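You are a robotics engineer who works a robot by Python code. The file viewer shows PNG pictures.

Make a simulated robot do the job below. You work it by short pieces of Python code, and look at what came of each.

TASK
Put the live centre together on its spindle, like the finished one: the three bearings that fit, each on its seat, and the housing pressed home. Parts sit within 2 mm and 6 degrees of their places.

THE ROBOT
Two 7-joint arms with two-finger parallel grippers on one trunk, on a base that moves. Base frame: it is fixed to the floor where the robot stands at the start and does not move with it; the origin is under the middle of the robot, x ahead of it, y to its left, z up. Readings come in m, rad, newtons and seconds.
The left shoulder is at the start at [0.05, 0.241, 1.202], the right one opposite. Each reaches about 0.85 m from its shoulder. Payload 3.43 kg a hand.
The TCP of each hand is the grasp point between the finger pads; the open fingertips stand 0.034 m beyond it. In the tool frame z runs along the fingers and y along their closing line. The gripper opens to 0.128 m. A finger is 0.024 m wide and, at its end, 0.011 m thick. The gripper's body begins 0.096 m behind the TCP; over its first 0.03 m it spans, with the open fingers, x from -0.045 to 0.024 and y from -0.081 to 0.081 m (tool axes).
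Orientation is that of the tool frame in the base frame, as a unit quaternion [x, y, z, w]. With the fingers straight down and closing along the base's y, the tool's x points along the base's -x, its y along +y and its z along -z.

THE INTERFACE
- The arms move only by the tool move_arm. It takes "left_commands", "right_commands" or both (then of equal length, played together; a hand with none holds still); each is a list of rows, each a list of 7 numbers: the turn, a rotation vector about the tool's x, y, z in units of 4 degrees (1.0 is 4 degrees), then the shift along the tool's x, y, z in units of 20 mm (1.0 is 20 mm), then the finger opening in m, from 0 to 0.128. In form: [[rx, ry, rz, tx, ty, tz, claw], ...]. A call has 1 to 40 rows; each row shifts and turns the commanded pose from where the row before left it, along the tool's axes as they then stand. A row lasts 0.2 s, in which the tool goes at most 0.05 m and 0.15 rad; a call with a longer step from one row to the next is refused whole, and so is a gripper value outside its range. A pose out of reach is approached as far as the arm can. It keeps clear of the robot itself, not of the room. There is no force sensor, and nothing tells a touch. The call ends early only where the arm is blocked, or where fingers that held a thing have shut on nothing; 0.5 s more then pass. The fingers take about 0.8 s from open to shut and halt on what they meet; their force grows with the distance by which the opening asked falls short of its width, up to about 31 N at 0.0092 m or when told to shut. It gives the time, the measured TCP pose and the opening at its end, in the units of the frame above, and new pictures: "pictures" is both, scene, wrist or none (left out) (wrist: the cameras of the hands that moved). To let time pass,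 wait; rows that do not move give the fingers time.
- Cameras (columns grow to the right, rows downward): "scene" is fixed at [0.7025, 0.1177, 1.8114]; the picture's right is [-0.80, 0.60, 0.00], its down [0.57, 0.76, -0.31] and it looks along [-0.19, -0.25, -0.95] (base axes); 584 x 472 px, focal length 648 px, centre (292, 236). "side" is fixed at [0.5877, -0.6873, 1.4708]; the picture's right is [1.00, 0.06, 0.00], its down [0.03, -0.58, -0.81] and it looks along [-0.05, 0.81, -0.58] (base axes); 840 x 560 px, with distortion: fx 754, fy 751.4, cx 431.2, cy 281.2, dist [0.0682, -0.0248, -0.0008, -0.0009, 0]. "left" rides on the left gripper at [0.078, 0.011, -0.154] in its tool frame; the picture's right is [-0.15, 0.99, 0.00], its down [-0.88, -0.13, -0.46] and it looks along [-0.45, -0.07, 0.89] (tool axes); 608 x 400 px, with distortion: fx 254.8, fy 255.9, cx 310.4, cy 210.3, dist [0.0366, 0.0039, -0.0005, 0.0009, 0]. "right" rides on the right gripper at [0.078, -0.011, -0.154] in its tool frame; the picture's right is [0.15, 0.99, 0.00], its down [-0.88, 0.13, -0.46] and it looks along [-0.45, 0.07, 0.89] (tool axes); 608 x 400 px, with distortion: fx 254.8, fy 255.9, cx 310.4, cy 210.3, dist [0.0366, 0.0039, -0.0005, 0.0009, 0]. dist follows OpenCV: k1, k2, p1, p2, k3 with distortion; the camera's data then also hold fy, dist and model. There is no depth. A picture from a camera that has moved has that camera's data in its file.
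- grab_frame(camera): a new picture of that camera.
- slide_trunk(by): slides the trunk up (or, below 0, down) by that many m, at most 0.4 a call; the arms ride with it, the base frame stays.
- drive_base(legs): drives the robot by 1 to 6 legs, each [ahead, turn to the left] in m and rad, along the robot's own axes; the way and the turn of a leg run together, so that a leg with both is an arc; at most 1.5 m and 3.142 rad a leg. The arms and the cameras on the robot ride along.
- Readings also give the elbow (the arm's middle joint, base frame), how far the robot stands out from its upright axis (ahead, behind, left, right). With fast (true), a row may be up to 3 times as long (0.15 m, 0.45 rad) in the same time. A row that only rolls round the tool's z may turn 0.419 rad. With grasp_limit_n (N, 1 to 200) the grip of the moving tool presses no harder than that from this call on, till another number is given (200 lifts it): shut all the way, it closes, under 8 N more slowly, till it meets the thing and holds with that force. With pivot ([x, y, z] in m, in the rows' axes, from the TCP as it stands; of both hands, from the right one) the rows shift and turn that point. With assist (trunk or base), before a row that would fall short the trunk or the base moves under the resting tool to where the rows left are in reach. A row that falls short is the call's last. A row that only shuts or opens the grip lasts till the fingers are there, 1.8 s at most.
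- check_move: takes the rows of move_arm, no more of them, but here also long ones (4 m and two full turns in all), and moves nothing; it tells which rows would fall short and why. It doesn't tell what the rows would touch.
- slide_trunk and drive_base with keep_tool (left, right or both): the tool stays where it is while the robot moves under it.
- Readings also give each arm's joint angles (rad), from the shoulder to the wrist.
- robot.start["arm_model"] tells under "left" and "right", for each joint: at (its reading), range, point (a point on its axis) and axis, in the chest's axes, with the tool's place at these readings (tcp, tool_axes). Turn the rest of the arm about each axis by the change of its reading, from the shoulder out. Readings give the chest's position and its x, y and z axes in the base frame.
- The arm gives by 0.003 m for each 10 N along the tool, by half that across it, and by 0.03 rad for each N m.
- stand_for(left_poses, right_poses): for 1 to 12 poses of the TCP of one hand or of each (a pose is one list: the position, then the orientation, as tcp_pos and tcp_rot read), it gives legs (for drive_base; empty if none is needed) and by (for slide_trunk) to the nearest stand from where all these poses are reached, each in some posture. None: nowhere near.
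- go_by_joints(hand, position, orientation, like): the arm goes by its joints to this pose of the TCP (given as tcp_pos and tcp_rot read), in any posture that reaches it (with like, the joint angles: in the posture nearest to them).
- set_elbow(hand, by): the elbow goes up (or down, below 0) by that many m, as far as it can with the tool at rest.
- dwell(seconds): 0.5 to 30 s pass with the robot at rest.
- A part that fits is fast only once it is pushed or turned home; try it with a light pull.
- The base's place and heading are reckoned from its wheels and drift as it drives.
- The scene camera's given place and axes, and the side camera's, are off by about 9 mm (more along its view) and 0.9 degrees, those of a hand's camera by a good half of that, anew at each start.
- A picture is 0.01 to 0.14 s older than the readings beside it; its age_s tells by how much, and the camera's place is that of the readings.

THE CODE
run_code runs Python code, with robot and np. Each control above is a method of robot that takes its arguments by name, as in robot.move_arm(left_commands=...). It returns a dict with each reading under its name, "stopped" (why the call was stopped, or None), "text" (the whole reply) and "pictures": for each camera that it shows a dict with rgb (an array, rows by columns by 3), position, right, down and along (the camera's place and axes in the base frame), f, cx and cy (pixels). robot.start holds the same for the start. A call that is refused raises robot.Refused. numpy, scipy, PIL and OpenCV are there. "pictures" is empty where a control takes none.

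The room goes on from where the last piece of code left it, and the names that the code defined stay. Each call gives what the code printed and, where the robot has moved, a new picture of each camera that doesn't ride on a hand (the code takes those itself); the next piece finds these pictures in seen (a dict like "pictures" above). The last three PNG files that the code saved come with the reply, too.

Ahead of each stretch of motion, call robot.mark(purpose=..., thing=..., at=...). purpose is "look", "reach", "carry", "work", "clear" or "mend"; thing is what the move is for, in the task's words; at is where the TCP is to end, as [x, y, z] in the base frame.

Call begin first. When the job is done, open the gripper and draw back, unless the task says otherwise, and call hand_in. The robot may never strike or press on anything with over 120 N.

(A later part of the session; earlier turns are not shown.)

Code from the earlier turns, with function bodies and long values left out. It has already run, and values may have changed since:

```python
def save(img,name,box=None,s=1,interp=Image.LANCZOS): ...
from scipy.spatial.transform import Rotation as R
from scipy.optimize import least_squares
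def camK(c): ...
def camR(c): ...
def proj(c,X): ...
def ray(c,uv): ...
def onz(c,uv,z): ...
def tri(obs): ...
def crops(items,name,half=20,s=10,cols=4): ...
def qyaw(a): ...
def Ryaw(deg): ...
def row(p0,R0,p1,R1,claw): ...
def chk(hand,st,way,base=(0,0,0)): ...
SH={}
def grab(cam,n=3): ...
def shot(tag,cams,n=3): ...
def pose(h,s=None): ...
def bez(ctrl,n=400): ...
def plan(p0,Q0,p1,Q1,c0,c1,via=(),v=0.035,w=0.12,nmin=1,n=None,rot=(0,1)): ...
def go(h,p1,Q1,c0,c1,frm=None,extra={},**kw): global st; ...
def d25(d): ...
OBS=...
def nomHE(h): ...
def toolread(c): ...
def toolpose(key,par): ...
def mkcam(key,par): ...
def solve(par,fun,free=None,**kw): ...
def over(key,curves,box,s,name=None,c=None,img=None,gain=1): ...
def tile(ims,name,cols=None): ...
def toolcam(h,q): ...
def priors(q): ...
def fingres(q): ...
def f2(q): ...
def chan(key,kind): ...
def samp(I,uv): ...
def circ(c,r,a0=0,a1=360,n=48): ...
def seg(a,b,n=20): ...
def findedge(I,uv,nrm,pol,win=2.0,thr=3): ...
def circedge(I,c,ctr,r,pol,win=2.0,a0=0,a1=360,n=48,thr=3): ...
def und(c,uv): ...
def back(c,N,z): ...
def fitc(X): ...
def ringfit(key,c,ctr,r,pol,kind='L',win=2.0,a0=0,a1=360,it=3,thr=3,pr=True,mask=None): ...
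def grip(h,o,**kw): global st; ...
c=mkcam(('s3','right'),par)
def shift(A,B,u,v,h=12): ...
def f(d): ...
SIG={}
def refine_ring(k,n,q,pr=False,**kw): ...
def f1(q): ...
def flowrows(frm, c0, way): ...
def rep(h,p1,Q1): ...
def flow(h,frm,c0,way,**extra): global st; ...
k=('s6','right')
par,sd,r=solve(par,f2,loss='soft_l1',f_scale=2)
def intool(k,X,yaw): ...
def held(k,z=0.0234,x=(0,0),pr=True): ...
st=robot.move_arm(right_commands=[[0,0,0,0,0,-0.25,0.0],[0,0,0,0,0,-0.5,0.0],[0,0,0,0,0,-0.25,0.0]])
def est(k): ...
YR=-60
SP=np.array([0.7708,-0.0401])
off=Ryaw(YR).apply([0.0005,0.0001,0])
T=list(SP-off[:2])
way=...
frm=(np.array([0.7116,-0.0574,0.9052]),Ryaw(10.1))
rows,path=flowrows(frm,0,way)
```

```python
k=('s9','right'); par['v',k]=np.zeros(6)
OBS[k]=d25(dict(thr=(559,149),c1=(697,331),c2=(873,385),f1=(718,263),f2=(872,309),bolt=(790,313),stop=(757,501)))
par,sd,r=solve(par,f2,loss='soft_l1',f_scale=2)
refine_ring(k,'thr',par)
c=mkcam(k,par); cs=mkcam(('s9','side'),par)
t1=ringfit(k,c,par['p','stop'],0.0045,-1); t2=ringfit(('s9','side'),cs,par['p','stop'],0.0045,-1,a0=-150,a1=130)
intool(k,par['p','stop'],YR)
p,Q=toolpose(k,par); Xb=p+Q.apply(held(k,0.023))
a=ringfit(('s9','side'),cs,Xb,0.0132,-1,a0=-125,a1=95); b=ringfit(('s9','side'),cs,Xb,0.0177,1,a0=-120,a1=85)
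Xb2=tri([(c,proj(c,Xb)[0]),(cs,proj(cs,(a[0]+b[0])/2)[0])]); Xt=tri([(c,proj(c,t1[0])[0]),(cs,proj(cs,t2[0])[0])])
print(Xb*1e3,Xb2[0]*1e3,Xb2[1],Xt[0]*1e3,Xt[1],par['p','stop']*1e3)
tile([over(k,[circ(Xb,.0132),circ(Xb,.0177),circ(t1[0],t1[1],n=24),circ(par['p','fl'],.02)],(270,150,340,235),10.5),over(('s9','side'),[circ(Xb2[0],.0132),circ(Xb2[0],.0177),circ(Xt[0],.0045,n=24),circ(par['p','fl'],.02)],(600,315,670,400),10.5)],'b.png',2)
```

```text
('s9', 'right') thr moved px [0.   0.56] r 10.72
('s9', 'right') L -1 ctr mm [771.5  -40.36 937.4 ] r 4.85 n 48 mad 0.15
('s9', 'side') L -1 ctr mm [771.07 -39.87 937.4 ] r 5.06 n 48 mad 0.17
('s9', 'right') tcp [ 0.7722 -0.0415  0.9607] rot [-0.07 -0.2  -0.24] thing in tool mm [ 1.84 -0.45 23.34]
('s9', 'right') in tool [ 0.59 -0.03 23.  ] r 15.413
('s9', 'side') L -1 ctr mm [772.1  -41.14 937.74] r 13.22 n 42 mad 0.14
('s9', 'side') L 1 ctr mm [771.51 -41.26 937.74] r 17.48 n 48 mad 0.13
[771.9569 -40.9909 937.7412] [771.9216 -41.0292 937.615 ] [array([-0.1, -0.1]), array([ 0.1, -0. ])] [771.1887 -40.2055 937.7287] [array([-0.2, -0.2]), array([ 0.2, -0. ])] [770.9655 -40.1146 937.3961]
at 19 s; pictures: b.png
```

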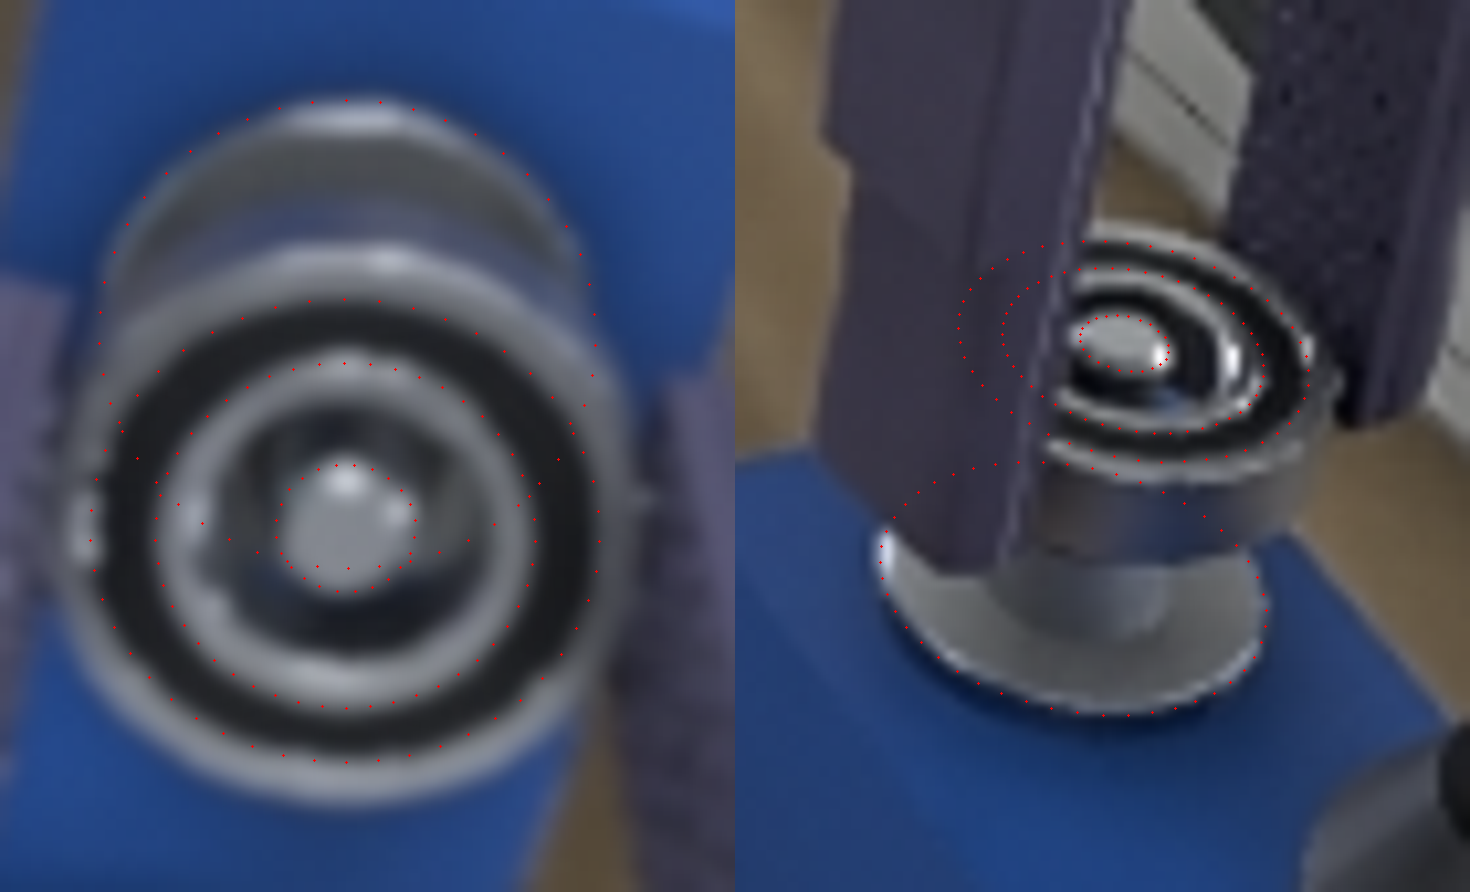

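```python
def nudge(h,d_mm,claw,n=3,rot_deg=(0,0,0),piv=0.03,**extra):
    global st
    p0,Q0=pose(h); Q1=R.from_rotvec(np.radians(rot_deg))*Q0
    p1=p0+np.array(d_mm)*1e-3+Q0.apply([0,0,piv])-Q1.apply([0,0,piv])
    rows,_=plan(p0,Q0,p1,Q1,claw,claw,n=n)
    st=robot.move_arm(**{h+'_commands':rows},**extra); rep(h,p1,Q1)
nudge('right',[-0.7,0.6,-7.8],0,3,(0.08,0.18,0))
shot('s10',['right','side'])
k=('s10','right'); par['v',k]=np.zeros(6); ks=('s10','side')
def meas_big(tag):
    k=(tag,'right'); ks=(tag,'side'); q=dict(par); q['v',k]=np.zeros(6); cs=mkcam(ks,q); hb=held(k,0.023)
    for i in range(2):
        c=mkcam(k,q); p,Q=toolpose(k,q); Xb=p+Q.apply(hb)
        a=ringfit(ks,cs,Xb,0.0132,-1,a0=-125,a1=40,pr=False); b=ringfit(ks,cs,Xb,0.0177,1,a0=-120,a1=50,pr=False)
        Ns=[(a[2],0.0132),(b[2],0.01765)]
        t=ringfit(k,c,Xt[0],0.0045,-1,a0=170,a1=430,pr=False)
        th=np.mean([ringfit(k,c,q['p','thr'],0.0095,-1,'B',win=1.8,pr=False)[0],ringfit(k,c,q['p','thr'],0.012,1,'B',win=1.8,pr=False)[0]],0)
        ut,uth=proj(c,t[0])[0],proj(c,th)[0]
        def f(w):
            c=mkcam(k,w); p,Q=toolpose(k,w); Xb=p+Q.apply(hb); v=w['v',k]
            r=[v[:3]/0.002,v[3:]/0.0015,(proj(c,Xt[0])[0]-ut)/0.2,(proj(c,w['p','thr'])[0]-uth)/0.2]
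            for N,rr in Ns: r.append((np.linalg.norm((back(cs,N,Xb[2])[0]-Xb)[:,:2],axis=1)-rr)/0.0008)
            return np.concatenate(r)
        q,_,r=solve(q,f,[('v',k)])
    p,Q=toolpose(k,q); Xb=p+Q.apply(hb); par['v',k]=q['v',k]
    print('bearing top',Xb*1e3,'rel tip',(Xb-Xt[0])*1e3,'tcp',p,np.round(r.fun[:10],1))
    tile([over(k,[circ(Xb,.0132),circ(Xb,.0177),circ(Xt[0],.0047,n=24)],(270,160,340,245),10.5),over(ks,[circ(Xb,.0132),circ(Xb,.0177),circ(Xt[0],.0047,n=24),circ(par['p','fl'],.02)],(600,315,670,400),10.5)],'b.png',2)
    return Xb
Xb=meas_big('s10')
```

```text
right stopped: None | t 19.9 pos [ 0.7697 -0.0417  0.9534] err mm [-1.8 -1.3 -0.2] rot err deg [0.31 0.26 0.1 ] open 0.0409 chest [0.2393, 0.0009, 1.1997] joints [1.585, 0.208, -1.628, 1.227, -1.534, 1.522, -1.075]
('s10', 'right') in tool [ 0.56 -0.03 23.  ] r 15.443
bearing top [770.3163 -40.7633 929.9301] rel tip [-0.8724 -0.5578 -7.7987] tcp [ 0.7707 -0.0413  0.9529] [-0.4 -0.3  0.4  0.  -0.8 -0.4  0.1  0.7  0.7  0.3]
at 20 s; pictures: scene, side, b.png
```

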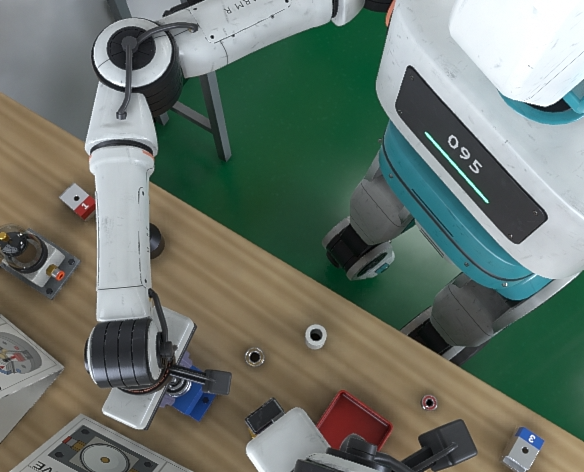

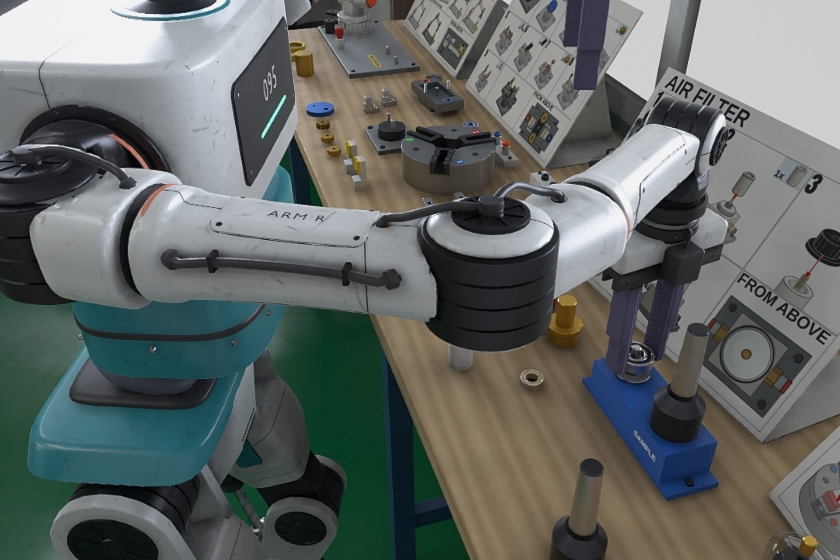

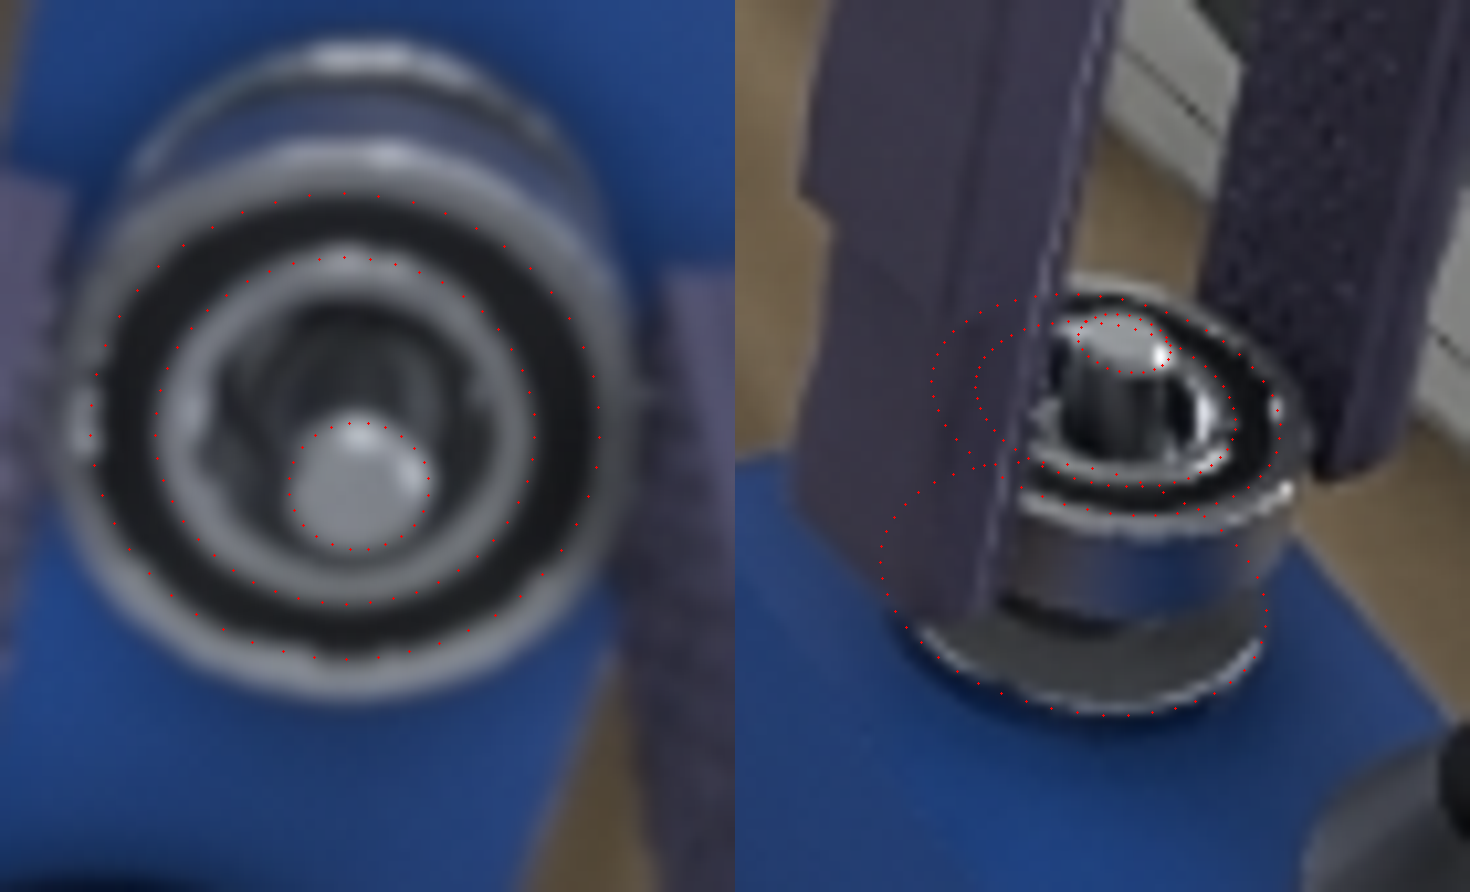

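```python
def steps(h,ds,claw,**extra):
    global st
    p0,Q0=pose(h); cl=claw if np.ndim(claw) else [claw]*len(ds)
    rows=[[0,0,0]+[float(a) for a in Q0.inv().apply(np.array(d,float))/20]+[float(c)] for d,c in zip(ds,cl)]
    st=robot.move_arm(**{h+'_commands':rows},**extra); rep(h,p0+np.sum(ds,0)*1e-3,Q0)
steps('right',[[0.65,0.4,-1.0],[0,0,-2],[0,0,-2.5]],0)
shot('s11',['right','side']); Xb=meas_big('s11')
```

```text
right stopped: None | t 20.8 pos [ 0.772  -0.0409  0.9477] err mm [ 1.6  0.4 -0.2] rot err deg [0. 0. 0.] open 0.0409 chest [0.2393, 0.0009, 1.1997] joints [1.576, 0.204, -1.634, 1.218, -1.539, 1.513, -1.08]
('s11', 'right') in tool [ 0.55 -0.03 23.  ] r 15.461
bearing top [770.5928 -43.8085 926.9376] rel tip [ -0.5959  -3.603  -10.7912] tcp [ 0.7708 -0.0446  0.9499] [-1.3 -2.2  1.1  5.5 -4.9 -9.8 -2.1  9.   8.6 -4.1]
at 21 s; pictures: scene, side, b.png
```

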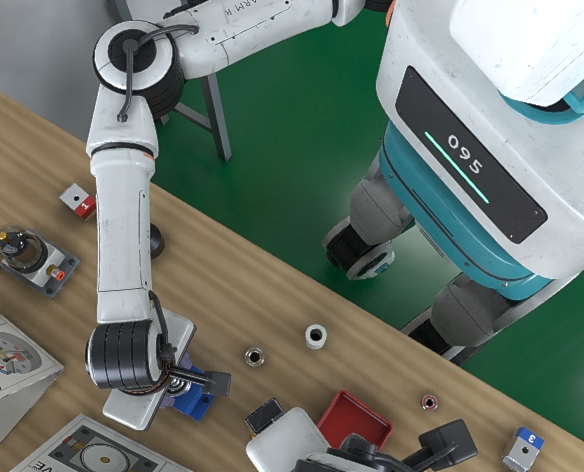

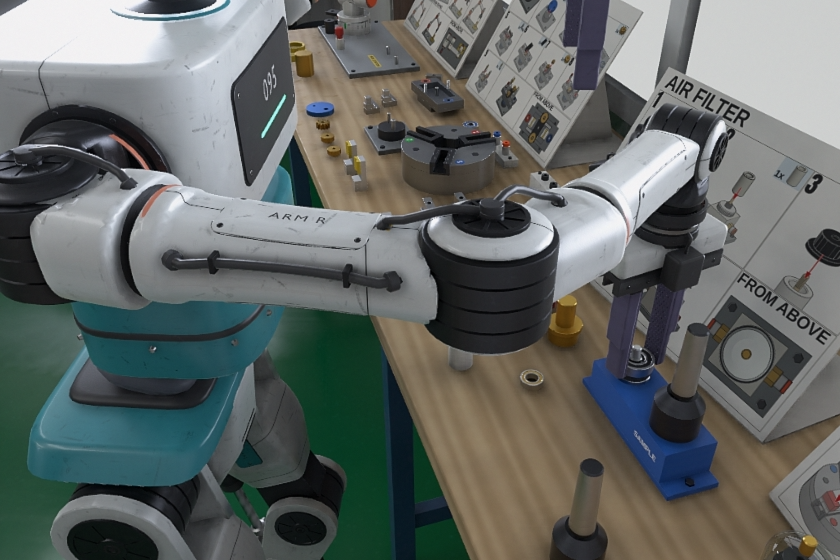

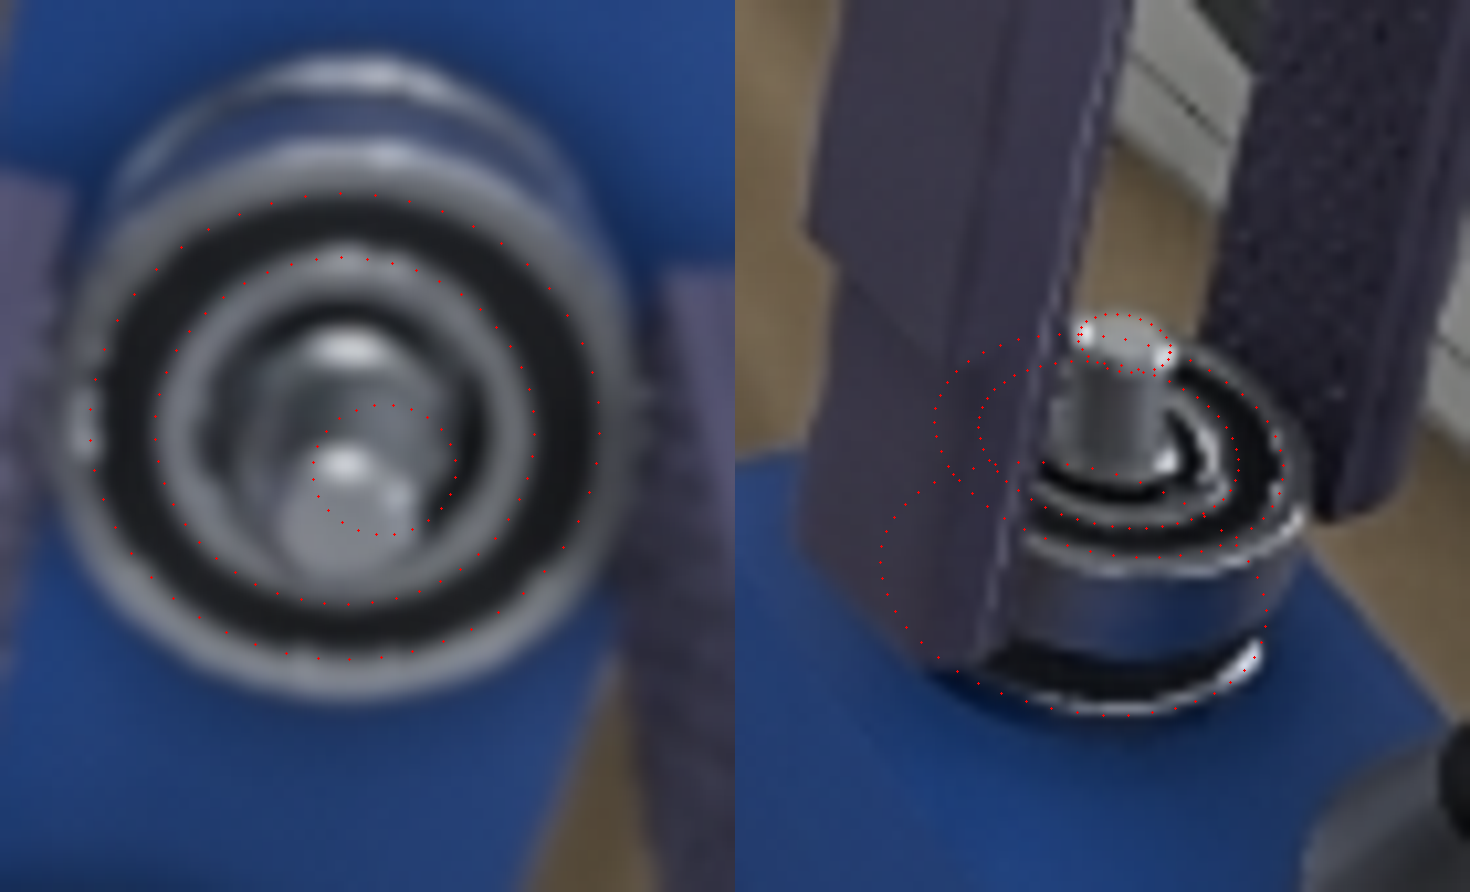

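```python
robot.mark(purpose='work',thing='large bearing',at=[0.771,-0.0405,0.9385])
steps('right',[[0,0,-2.5],[0,0,-3.5],[0,0,-3],[0,0,-2.2]],0)
shot('s12',['right','side']); held(('s12','right'),0.023)
AX=np.array([0.7711,-0.0402])
def side_z(tag,z0,rings=((0.0132,-1),(0.01765,1)),kind='L',a0=-120,a1=40,win=2.0):
    ks=(tag,'side'); cs=mkcam(ks,par); I=chan(ks,kind); z=z0; dx=0
    for i in range(3):
        Ns=[]
        for rr,pol in rings:
            p,ok=circedge(I,cs,[AX[0]+dx,AX[1],z],rr,pol,win,a0,a1); Ns.append((und(cs,p[ok]),rr))
        f=lambda w:np.concatenate([(np.linalg.norm(back(cs,N,w[0]*1e-3)[0][:,:2]-AX-[w[1]*1e-3,0],axis=1)-rr)*1e3 for N,rr in Ns])
        r=least_squares(f,[z*1e3,dx*1e3],loss='soft_l1',f_scale=0.2); z,dx=r.x*1e-3
    print(tag,'top z %.2f dx %.2f mad %.2f'%(z*1e3,dx*1e3,np.median(np.abs(r.fun)))); return np.array([AX[0]+dx,AX[1],z])
side_z('s11',0.9245); Xb=side_z('s12',0.9158)
k=('s12','right'); par['v',k]=np.zeros(6)
tile([over(k,[],(270,160,340,245),10.5),over(('s12','side'),[circ(Xb,.0132),circ(Xb,.0177),circ(par['p','fl'],.02)],(600,315,670,400),10.5)],'b.png',2)
```

```text
right stopped: None | t 21.7 pos [ 0.7718 -0.04    0.9391] err mm [-0.2  0.9  2.6] rot err deg [0. 0. 0.] open 0.0409 chest [0.2384, -0.0011, 1.1993] joints [1.562, 0.202, -1.641, 1.216, -1.55, 1.499, -1.08]
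('s12', 'right') in tool [ 0.57 -0.04 23.  ] r 15.49
s11 top z 923.80 dx 0.06 mad 0.40
s12 top z 916.16 dx 0.56 mad 0.41
at 22 s; pictures: scene, side, b.png
```

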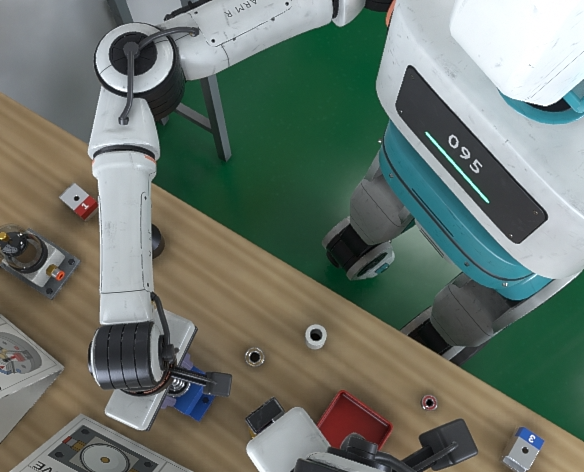

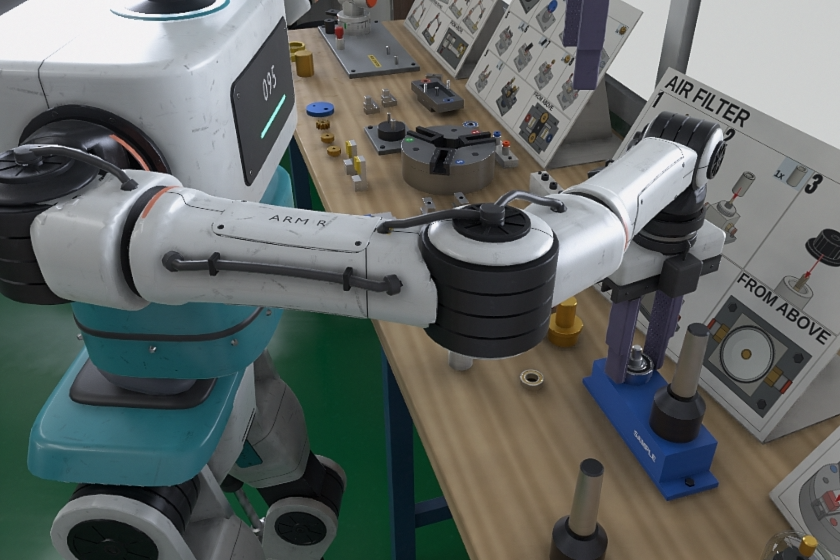

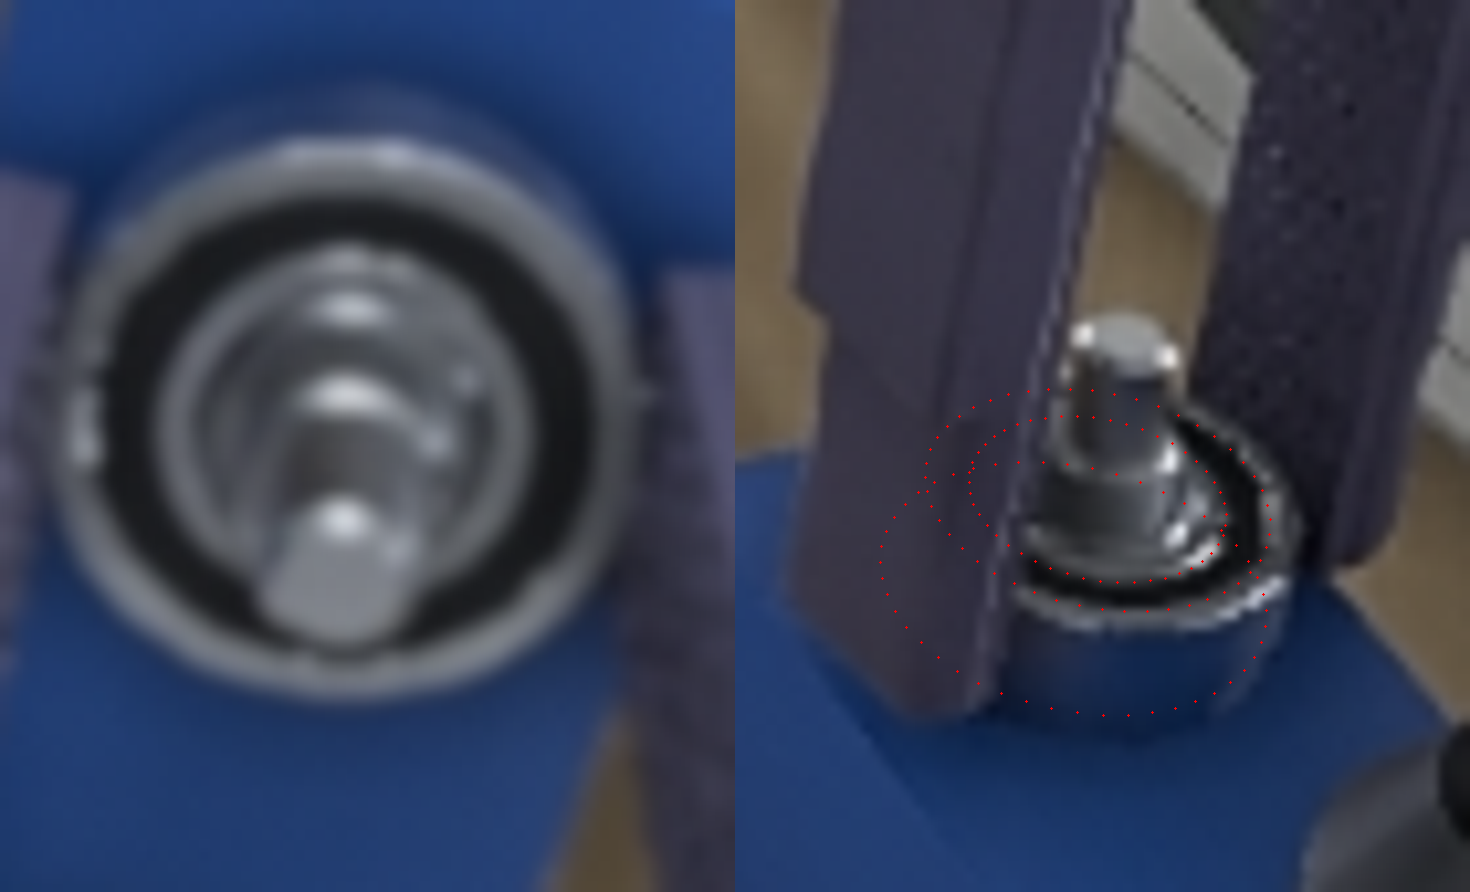

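```python
p,Q=est(('s12','right')); print(p,np.degrees((Q*Ryaw(YR).inv()).as_rotvec()))
for t in('s9','s10','s11'):
    p_,Q_=est((t,'right')); print(t,p_,np.degrees((Q_*Ryaw(YR).inv()).as_rotvec()))
TH=list(par['p','thr'][:2]); RD=list(par['p','red'][:2]); print(TH,RD)
for y in(-60,-30,-90): print(y,chk('right',st,[([0.771,-0.04,0.99],YR),([0.64,0.08,0.99],(YR+y)/2),(RD+[0.96],y),(RD+[0.885],y)])['text'])
robot.mark(purpose='clear',thing='large bearing',at=[0.771,-0.0405,0.985])
st=robot.move_arm(right_commands=[[0,0,0,0,0,-2.4/20,0.0],[0,0,0,0,0,0,0.052]]); rep('right',[0.7713,-0.0406,0.939],Ryaw(YR))
frm=(np.array([0.7713,-0.0406,0.9388]),R.from_rotvec(np.radians([0.15,0.15,-0.1]))*Ryaw(YR))
way=[(3,[0.770,-0.0403,0.978],Ryaw(YR),0.052),(5,[0.738,-0.031,0.986],Ryaw(YR),0.048),(8,[0.670,-0.0107,0.95],Ryaw(YR),0.044),(10,TH+[0.912],Ryaw(YR),0.044),(13,TH+[0.8856],Ryaw(YR),0.044)]
print(flowrows(frm,0.052,way)[1])
robot.mark(purpose='reach',thing='middle bearing',at=TH+[0.885])
flow('right',frm,0.052,way)
shot('s13',['right','side','scene','left'])
save(SH['s13','right']['rgb'],'a.png',None,2.5)
```

```text
[ 0.7724 -0.0401  0.9391] [ 0.2877  0.2045 -0.2271]
s9 [ 0.7725 -0.0414  0.9608] [-0.0872 -0.1635 -0.2131]
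s10 [ 0.7706 -0.0412  0.9527] [ 0.2512  0.2696 -0.1823]
s11 [ 0.7727 -0.0406  0.9477] [ 0.2748  0.2514 -0.1848]
[np.float64(0.6642652135180598), np.float64(-0.009001548504979588)] [np.float64(0.5032794162774725), np.float64(0.19237197684159318)]
-60 right hand would fall short: row 2, 3, 4 (row 2: the arm would meet the other arm; short by 0.047 m and 0.0 rad; no clear posture reaches the last pose from here; it does with the tool turned by [0.227, 0.14, 0.0] rad about the base axes; with assist the robot looks for a place from which the rows are in reach)
-30 right hand would fall short: row 2, 3, 4 (row 2: the arm would meet the other arm; short by 0.047 m and 0.07 rad; no clear posture reaches the last pose from here; it does with the tool turned by [0.122, 0.227, 0.0] rad about the base axes; with assist the robot looks for a place from which the rows are in reach)
-90 right hand would fall short: row 2, 3, 4 (row 2: the arm would meet the other arm; short by 0.047 m and 0.07 rad; no clear posture reaches the last pose from here; it does with the tool turned by [0.192, 0.192, 0.0] rad about the base axes; with assist the robot looks for a place from which the rows are in reach)
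right stopped: None | t 22.4 pos [ 0.7716 -0.0398  0.9387] err mm [ 0.3  0.8 -0.3] rot err deg [ 0.21  0.14 -0.16] open 0.0518 chest [0.2395, 0.0006, 1.1994] joints [1.562, 0.204, -1.641, 1.218, -1.55, 1.497, -1.079]
[[  0.7712  -0.0406   0.9476 -60.074    0.052    0.0088   0.0011]
 [  0.7707  -0.0405   0.9652 -60.0259   0.052    0.0176   0.002 ]
 [  0.77    -0.0403   0.978  -60.       0.052    0.0128   0.0011]
 [  0.7584  -0.037    0.9835 -60.       0.0504   0.0132   0.    ]
 [  0.738   -0.031    0.986  -60.       0.048    0.0214   0.    ]
 [  0.7132  -0.0236   0.98   -60.       0.0462   0.0266   0.    ]
 [  0.6857  -0.0154   0.966  -60.       0.0447   0.032    0.    ]
 [  0.67    -0.0107   0.95   -60.       0.044    0.0229   0.    ]
 [  0.6659  -0.0095   0.9303 -60.       0.044    0.0201   0.    ]
 [  0.6643  -0.009    0.912  -60.       0.044    0.0184   0.    ]
 [  0.6643  -0.009    0.8997 -60.       0.044    0.0123   0.    ]
 [  0.6643  -0.009    0.8897 -60.       0.044    0.01     0.    ]
 [  0.6643  -0.009    0.8856 -60.       0.044    0.0041   0.    ]]
right stopped: None | t 25.3 pos [ 0.6642 -0.0079  0.8861] err mm [-0.1  1.1  0.5] rot err deg [0.   0.   0.25] open 0.0429 chest [0.2395, 0.0006, 1.1995] joints [1.484, 0.244, -1.712, 1.627, -1.665, 1.414, -0.703]
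at 25 s; pictures: scene, side, a.png
```

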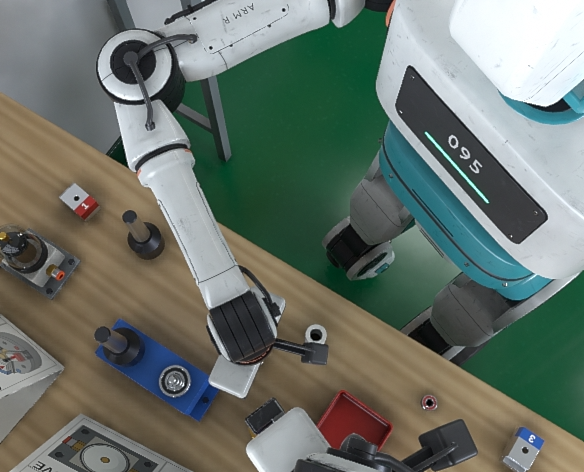

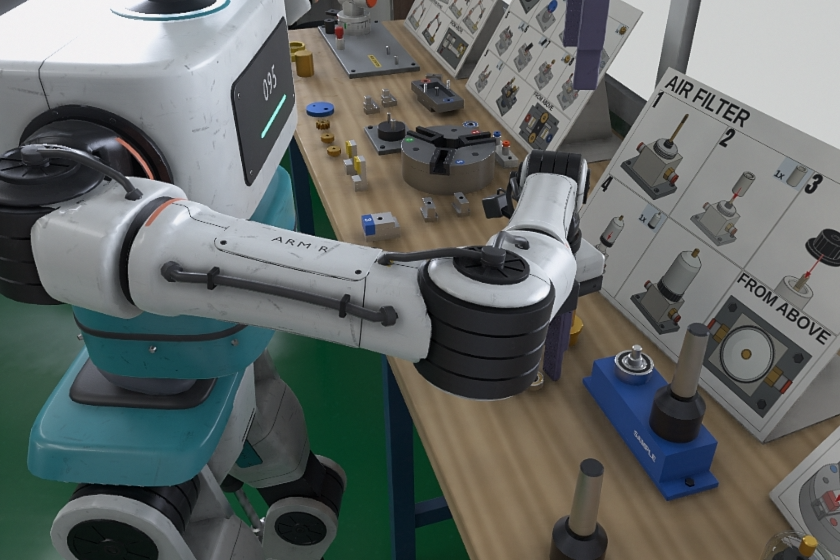

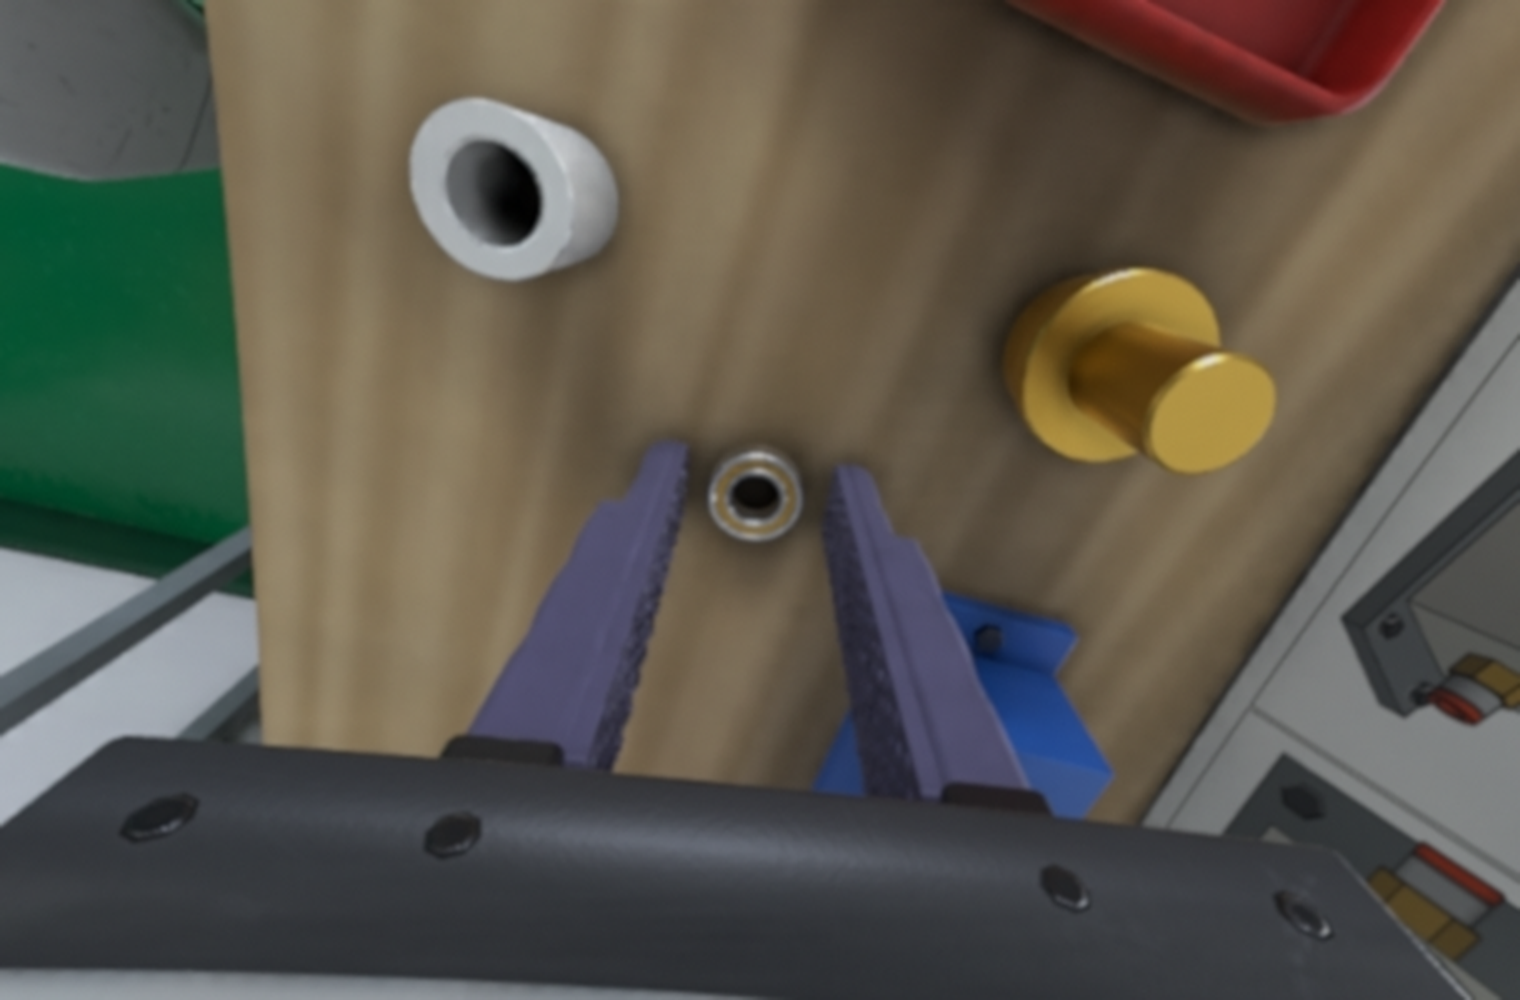

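```python
for t in('s10','s11','s12'): par.pop(('v',(t,'right')),None)
k=('s13','right'); par['v',k]=np.zeros(6)
OBS[k]=d25(dict(thr=(755,497),white=(494,194),c2=(1114,775),f2=(1078,626),bolt=(989,638)))
SIG[k,'f2']=1.0
par,sd,r=solve(par,f2,loss='soft_l1',f_scale=2)
refine_ring(k,'thr',par)
def refine_white(k):
    c=mkcam(k,par); a=ringfit(k,c,par['p','white'],0.008,-1,pr=False); uv=proj(c,a[0])[0]; print(k,'white',np.round(uv-OBS[k]['white'],2),a[1]); OBS[k]['white']=tuple(uv); SIG[k,'white']=0.15
for kk in [k,('s0','scene'),('s0','side'),('s1','left'),('s1','right'),('s0','left'),('s0','right')]: refine_white(kk)
# seated large bearing, seen by the fixed cameras
par['p','big3']=np.r_[AX,0.9158]
for kk,a0,a1 in[(('s13','scene'),0,360),(('s13','side'),120,390)]:
    OBS[kk]={}; refine_ring(kk,'big3',par,a0=a0,a1=a1)
par,sd,r=solve(par,f2,loss='soft_l1',f_scale=2); print(r.cost)
intool(k,par['p','thr'],YR)
for n in('big3','big2','thr','fl','stop','c1','red'): print(n,par['p',n]*1e3,sd['p',n])
tile([over(('s13','side'),[],(600,330,670,400),7),over(('s13','scene'),[],(141,346,211,416),7),over(k,[],(267,163,337,233),7)],'b.png',3)
```

```text
('s13', 'right') thr moved px [0.37 0.56] r 10.77
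Traceback (most recent call last):
  File "code29", line 10, in <module>
    for kk in [k,('s0','scene'),('s0','side'),('s1','left'),('s1','right'),('s0','left'),('s0','right')]: refine_white(kk)
                                                                                                          ~~~~~~~~~~~~^^^^
  File "code29", line 9, in refine_white
    c=mkcam(k,par); a=ringfit(k,c,par['p','white'],0.008,-1,pr=False); uv=proj(c,a[0])[0]; print(k,'white',np.round(uv-OBS[k]['white'],2),a[1]); OBS[k]['white']=tuple(uv); SIG[k,'white']=0.15
                      ~~~~~~~^^^^^^^^^^^^^^^^^^^^^^^^^^^^^^^^^^^^^^^^
  File "code12", line 40, in ringfit
    N=und(c,p[ok]); X,_=back(c,N,ctr[2]); xy,r,e=fitc(X); ctr[:2]=xy
  File "code12", line 28, in und
    K,d=camK(c); p=cv2.undistortPointsIter(np.array(uv,float).reshape(-1,1,2),K,d,None,None,(3,50,1e-9))[:,0]; return np.c_[p,np.ones(len(p))]
                   ~~~~~~~~~~~~~~~~~~~~~~~^^^^^^^^^^^^^^^^^^^^^^^^^^^^^^^^^^^^^^^^^^^^^^^^^^^^^^^^^^^^^^
cv2.error: OpenCV(4.12.0) /io/opencv/modules/calib3d/src/undistort.dispatch.cpp:347: error: (-215:Assertion failed) CV_IS_MAT(_src) && CV_IS_MAT(_dst) && (_src->rows == 1 || _src->cols == 1) && (_dst->rows == 1 || _dst->cols == 1) && _src->cols + _src->rows - 1 == _dst->rows + _dst->cols - 1 && (CV_MAT_TYPE(_src->type) == CV_32FC2 || CV_MAT_TYPE(_src->type) == CV_64FC2) && (CV_MAT_TYPE(_dst->type) == CV_32FC2 || CV_MAT_TYPE(_dst->type) == CV_64FC2) in function 'cvUndistortPointsInternal'
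at 25 s; pictures: none, as the robot has not moved
```

```python
def refine_white(k):
    c=mkcam(k,par); a=ringfit(k,c,par['p','white'],0.0085,1,pr=False); uv=proj(c,a[0])[0]; print(k,'white',np.round(uv-OBS[k]['white'],2),a[1]); OBS[k]['white']=tuple(uv); SIG[k,'white']=0.15
for kk in [k,('s0','scene'),('s0','side'),('s1','left'),('s1','right'),('s0','left'),('s0','right')]: refine_white(kk)
par['p','big3']=np.r_[AX,0.9158]
for kk,a0,a1 in[(('s13','scene'),0,360),(('s13','side'),120,390)]:
    OBS[kk]={}; refine_ring(kk,'big3',par,a0=a0,a1=a1)
par,sd,r=solve(par,f2,loss='soft_l1',f_scale=2); print(r.cost)
intool(k,par['p','thr'],YR)
for n in('big3','big2','thr','fl','stop','c1','red'): print(n,par['p',n]*1e3,sd['p',n])
tile([over(('s13','side'),[],(600,330,670,400),7),over(('s13','scene'),[],(141,346,211,416),7),over(k,[],(267,163,337,233),7)],'b.png',3)
```

```text
('s13', 'right') white [0.08 0.47] 0.008770360908799525
('s0', 'scene') white [0.34 0.13] 0.008670683139000003
('s0', 'side') white [0.2  0.35] 0.009085648004205029
('s1', 'left') white [ 0.38 -0.04] 0.008485691261660069
('s1', 'right') white [0.03 0.67] 0.008215495180266477
('s0', 'left') white [0.18 0.65] 0.008400876427114578
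('s0', 'right') white [0.49 0.55] 0.007495372759013665
('s13', 'scene') big3 moved px [0. 0.] r 15.59
('s13', 'side') big3 moved px [0. 0.] r 15.53
131.1433035133605
('s13', 'right') tcp [ 0.6651 -0.0092  0.8851] rot [-0.01  0.05  0.26] thing in tool mm [ 0.66 -0.49 26.45]
big3 [771.6371 -40.1036 916.3484] [0.3571 0.3349 0.6808]
big2 [712.3622 -57.2059 861.6212] [0.3138 0.277  0.659 ]
thr [664.3548  -8.9115 858.6891] [0.3018 0.2596 0.6647]
fl [771.0681 -40.0911 903.4716] [0.3383 0.2846 0.6491]
stop [771.0671 -40.0795 937.3521] [0.3466 0.2949 0.6768]
c1 [731.2975 -20.1397 898.4789] [0.3607 0.2876 0.6804]
red [503.4327 192.6212 861.2252] [0.5303 0.5938 0.9762]
at 25 s; pictures: b.png
```

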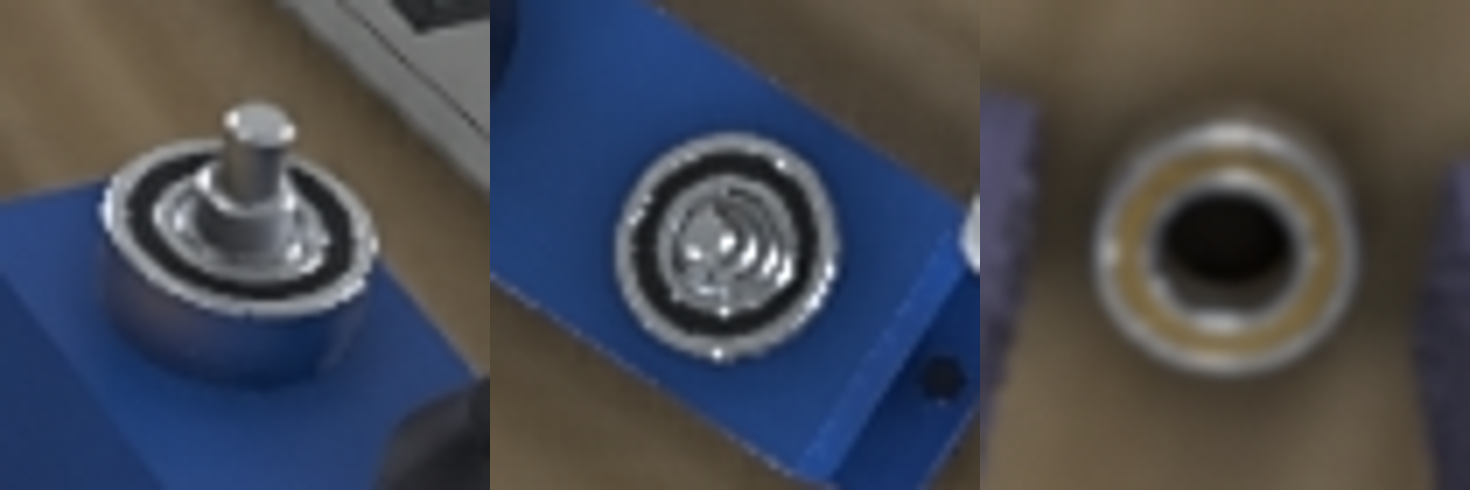

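```python
st=robot.move_arm(right_commands=[[0,0,0,0.3/20,-0.4/20,0.6/20,0.035],[0,0,0,0,0,0,0.0]],grasp_limit_n=15); rep('right',TH+[0.8845],Ryaw(YR))
shot('s14',['right'])
def heldthr(k,z=0.026,pr=True):
    c=toolcam(k[1],par); a=ringfit(k,c,[0.0003,0,z],0.0095,-1,'B',win=1.8,pr=False); b=ringfit(k,c,a[0],0.012,1,'B',win=1.5,pr=False)
    m=(a[0]+b[0])/2
    if pr: print(k,'in tool',np.round(m*1e3,2),'r',round((a[1]+b[1])*500,3))
    return m
hb=heldthr(('s14','right'))
assert 0.025<st['right_opening']<0.029 and abs(hb[0])<0.003
AX=np.array([0.77107,-0.0401])
T=list(AX-Ryaw(YR).apply([hb[0],hb[1],0])[:2]-[0.0003,0])
frm=(np.array([0.6646,-0.0090,0.8848]),R.from_rotvec(np.radians([0,0.03,0.15]))*Ryaw(YR))
way=[(2,[0.665,-0.0091,0.915],Ryaw(YR),0),(5,[0.695,-0.018,0.975],Ryaw(YR),0),(7,[0.745,-0.0325,0.989],Ryaw(YR),0),(9,[T[0]-0.002,T[1]+0.0006,0.985],Ryaw(YR),0),(11,T+[0.976],Ryaw(YR),0),(15,T+[0.9633],Ryaw(YR),0)]
robot.mark(purpose='carry',thing='middle bearing',at=T+[0.951])
flow('right',frm,0,way)
shot('s15',['right','side']); hb=heldthr(('s15','right'))
k=('s15','right'); par['v',k]=np.zeros(6)
tile([over(k,[],(270,150,340,235),10.5),over(('s15','side'),[],(600,315,670,400),10.5)],'b.png',2)
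```

```text
right stopped: None | t 26.9 pos [ 0.6642 -0.008   0.886 ] err mm [-0.1  1.   1.5] rot err deg [0.   0.   0.25] open 0.0269 chest [0.2395, 0.0006, 1.1995] joints [1.484, 0.244, -1.712, 1.627, -1.665, 1.414, -0.703]
('s14', 'right') in tool [ 0.95 -0.02 26.  ] r 10.773
right stopped: None | t 30.2 pos [ 0.7714 -0.0401  0.9634] err mm [0.1 0.8 0.1] rot err deg [-0.16 -0.04 -0.26] open 0.0269 chest [0.2395, 0.0006, 1.1995] joints [1.593, 0.202, -1.607, 1.223, -1.541, 1.552, -1.072]
('s15', 'right') in tool [ 0.86  0.02 26.  ] r 10.778
at 30 s; pictures: scene, side, b.png
```

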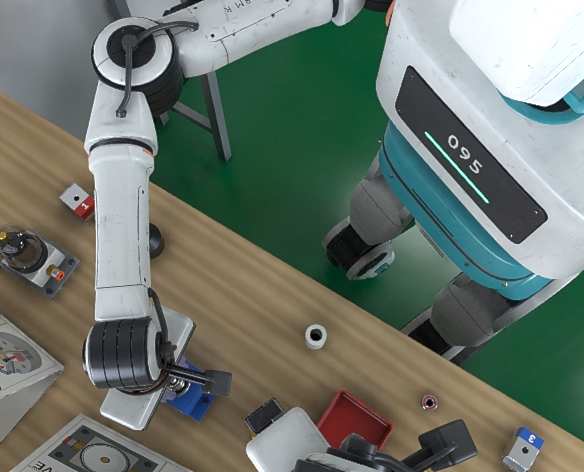

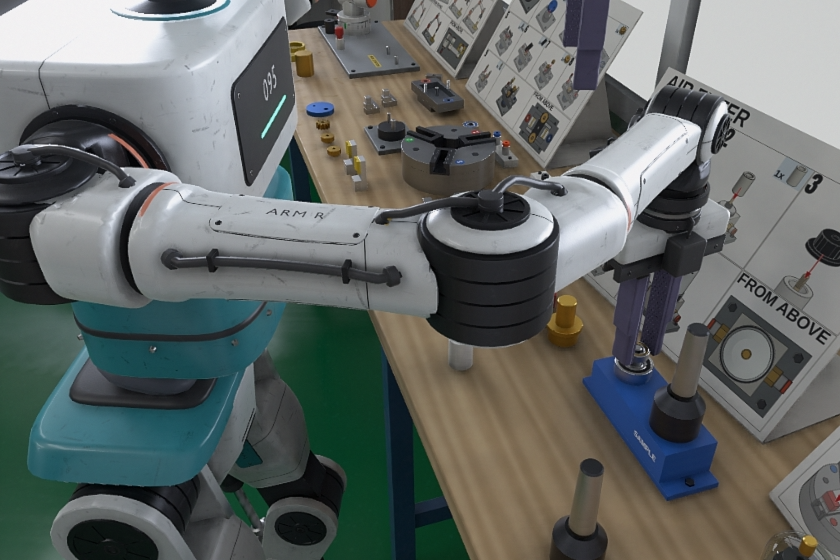

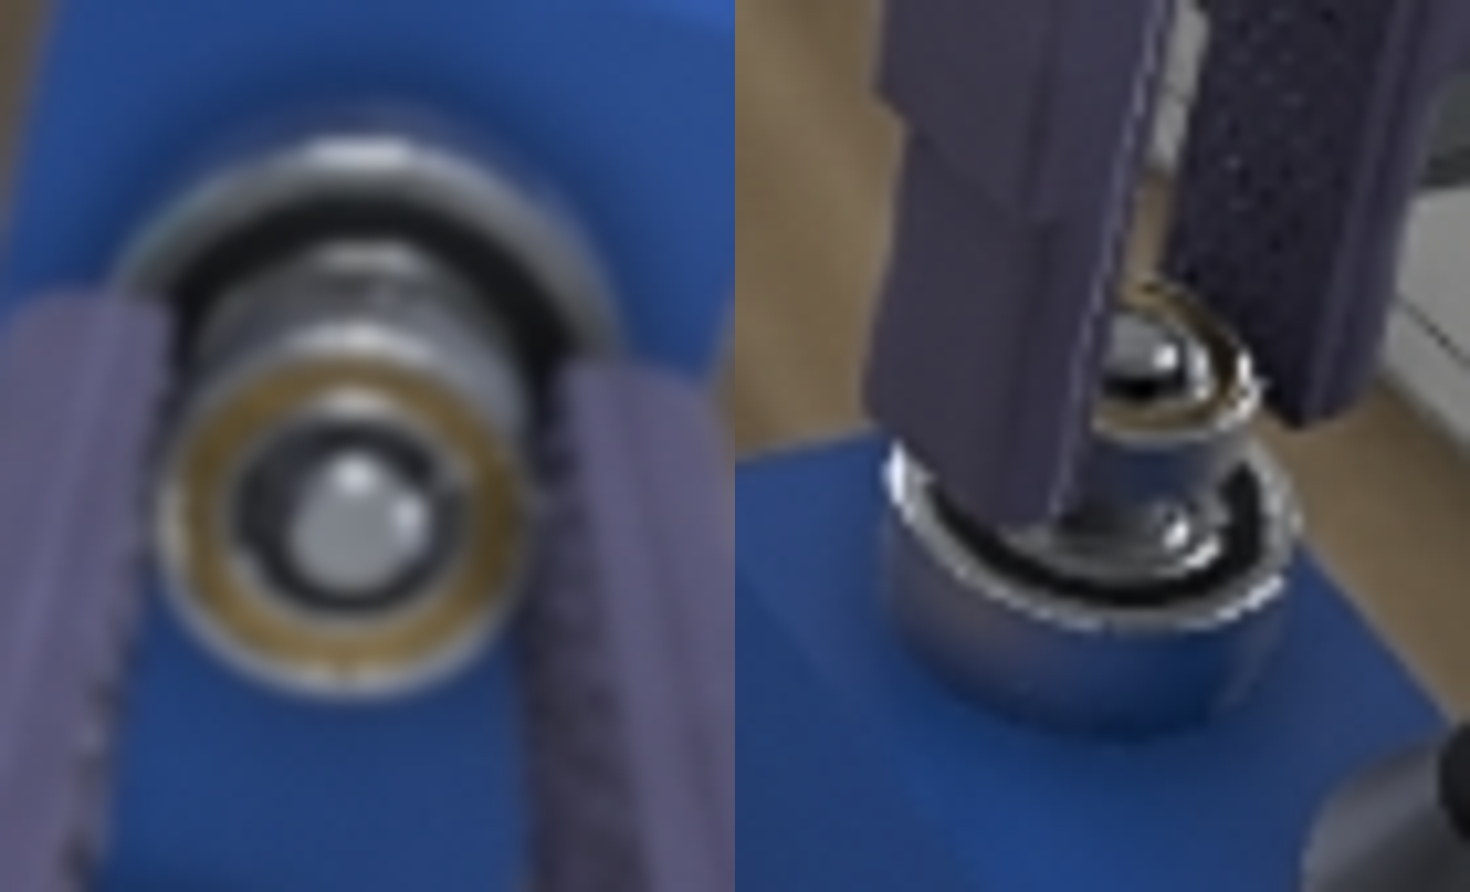

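```python
hb=heldthr(k,0.02645)
tc=toolcam('right',par); p,Q=est(k); print(p,np.degrees((Q*Ryaw(YR).inv()).as_rotvec()))
t=ringfit(k,tc,[0,0.0003,p[2]-0.9374],0.0046,-1)
print('tip rel bearing (tool)',(t[0]-hb)*1e3,'base',Q.apply(t[0]-hb)*1e3)
t9=ringfit(('s9','right'),tc,[0.001,0,0.0232],0.0046,-1)
side_z('s15',0.937,((0.0095,-1),(0.012,1)),'B',-110,70,1.5)
b=ringfit(k,tc,[0,0.0006,p[2]-0.91635],0.01765,1,a0=-55,a1=55)
```

```text
('s15', 'right') in tool [ 0.66  0.04 26.45] r 10.806
[ 0.7718 -0.0405  0.9634] [-0.2043  0.0319 -0.2562]
('s15', 'right') L -1 ctr mm [ 0.38  0.73 26.02] r 4.88 n 48 mad 0.14
tip rel bearing (tool) [-0.2773  0.6848 -0.4299] base [0.7324 0.1005 0.4291]
('s9', 'right') L -1 ctr mm [ 1.41 -0.11 23.2 ] r 4.84 n 48 mad 0.15
s15 top z 935.80 dx 0.16 mad 0.38
('s15', 'right') L 1 ctr mm [ 0.39  0.58 47.07] r 17.53 n 39 mad 0.02
at 30 s; pictures: none, as the robot has not moved
```

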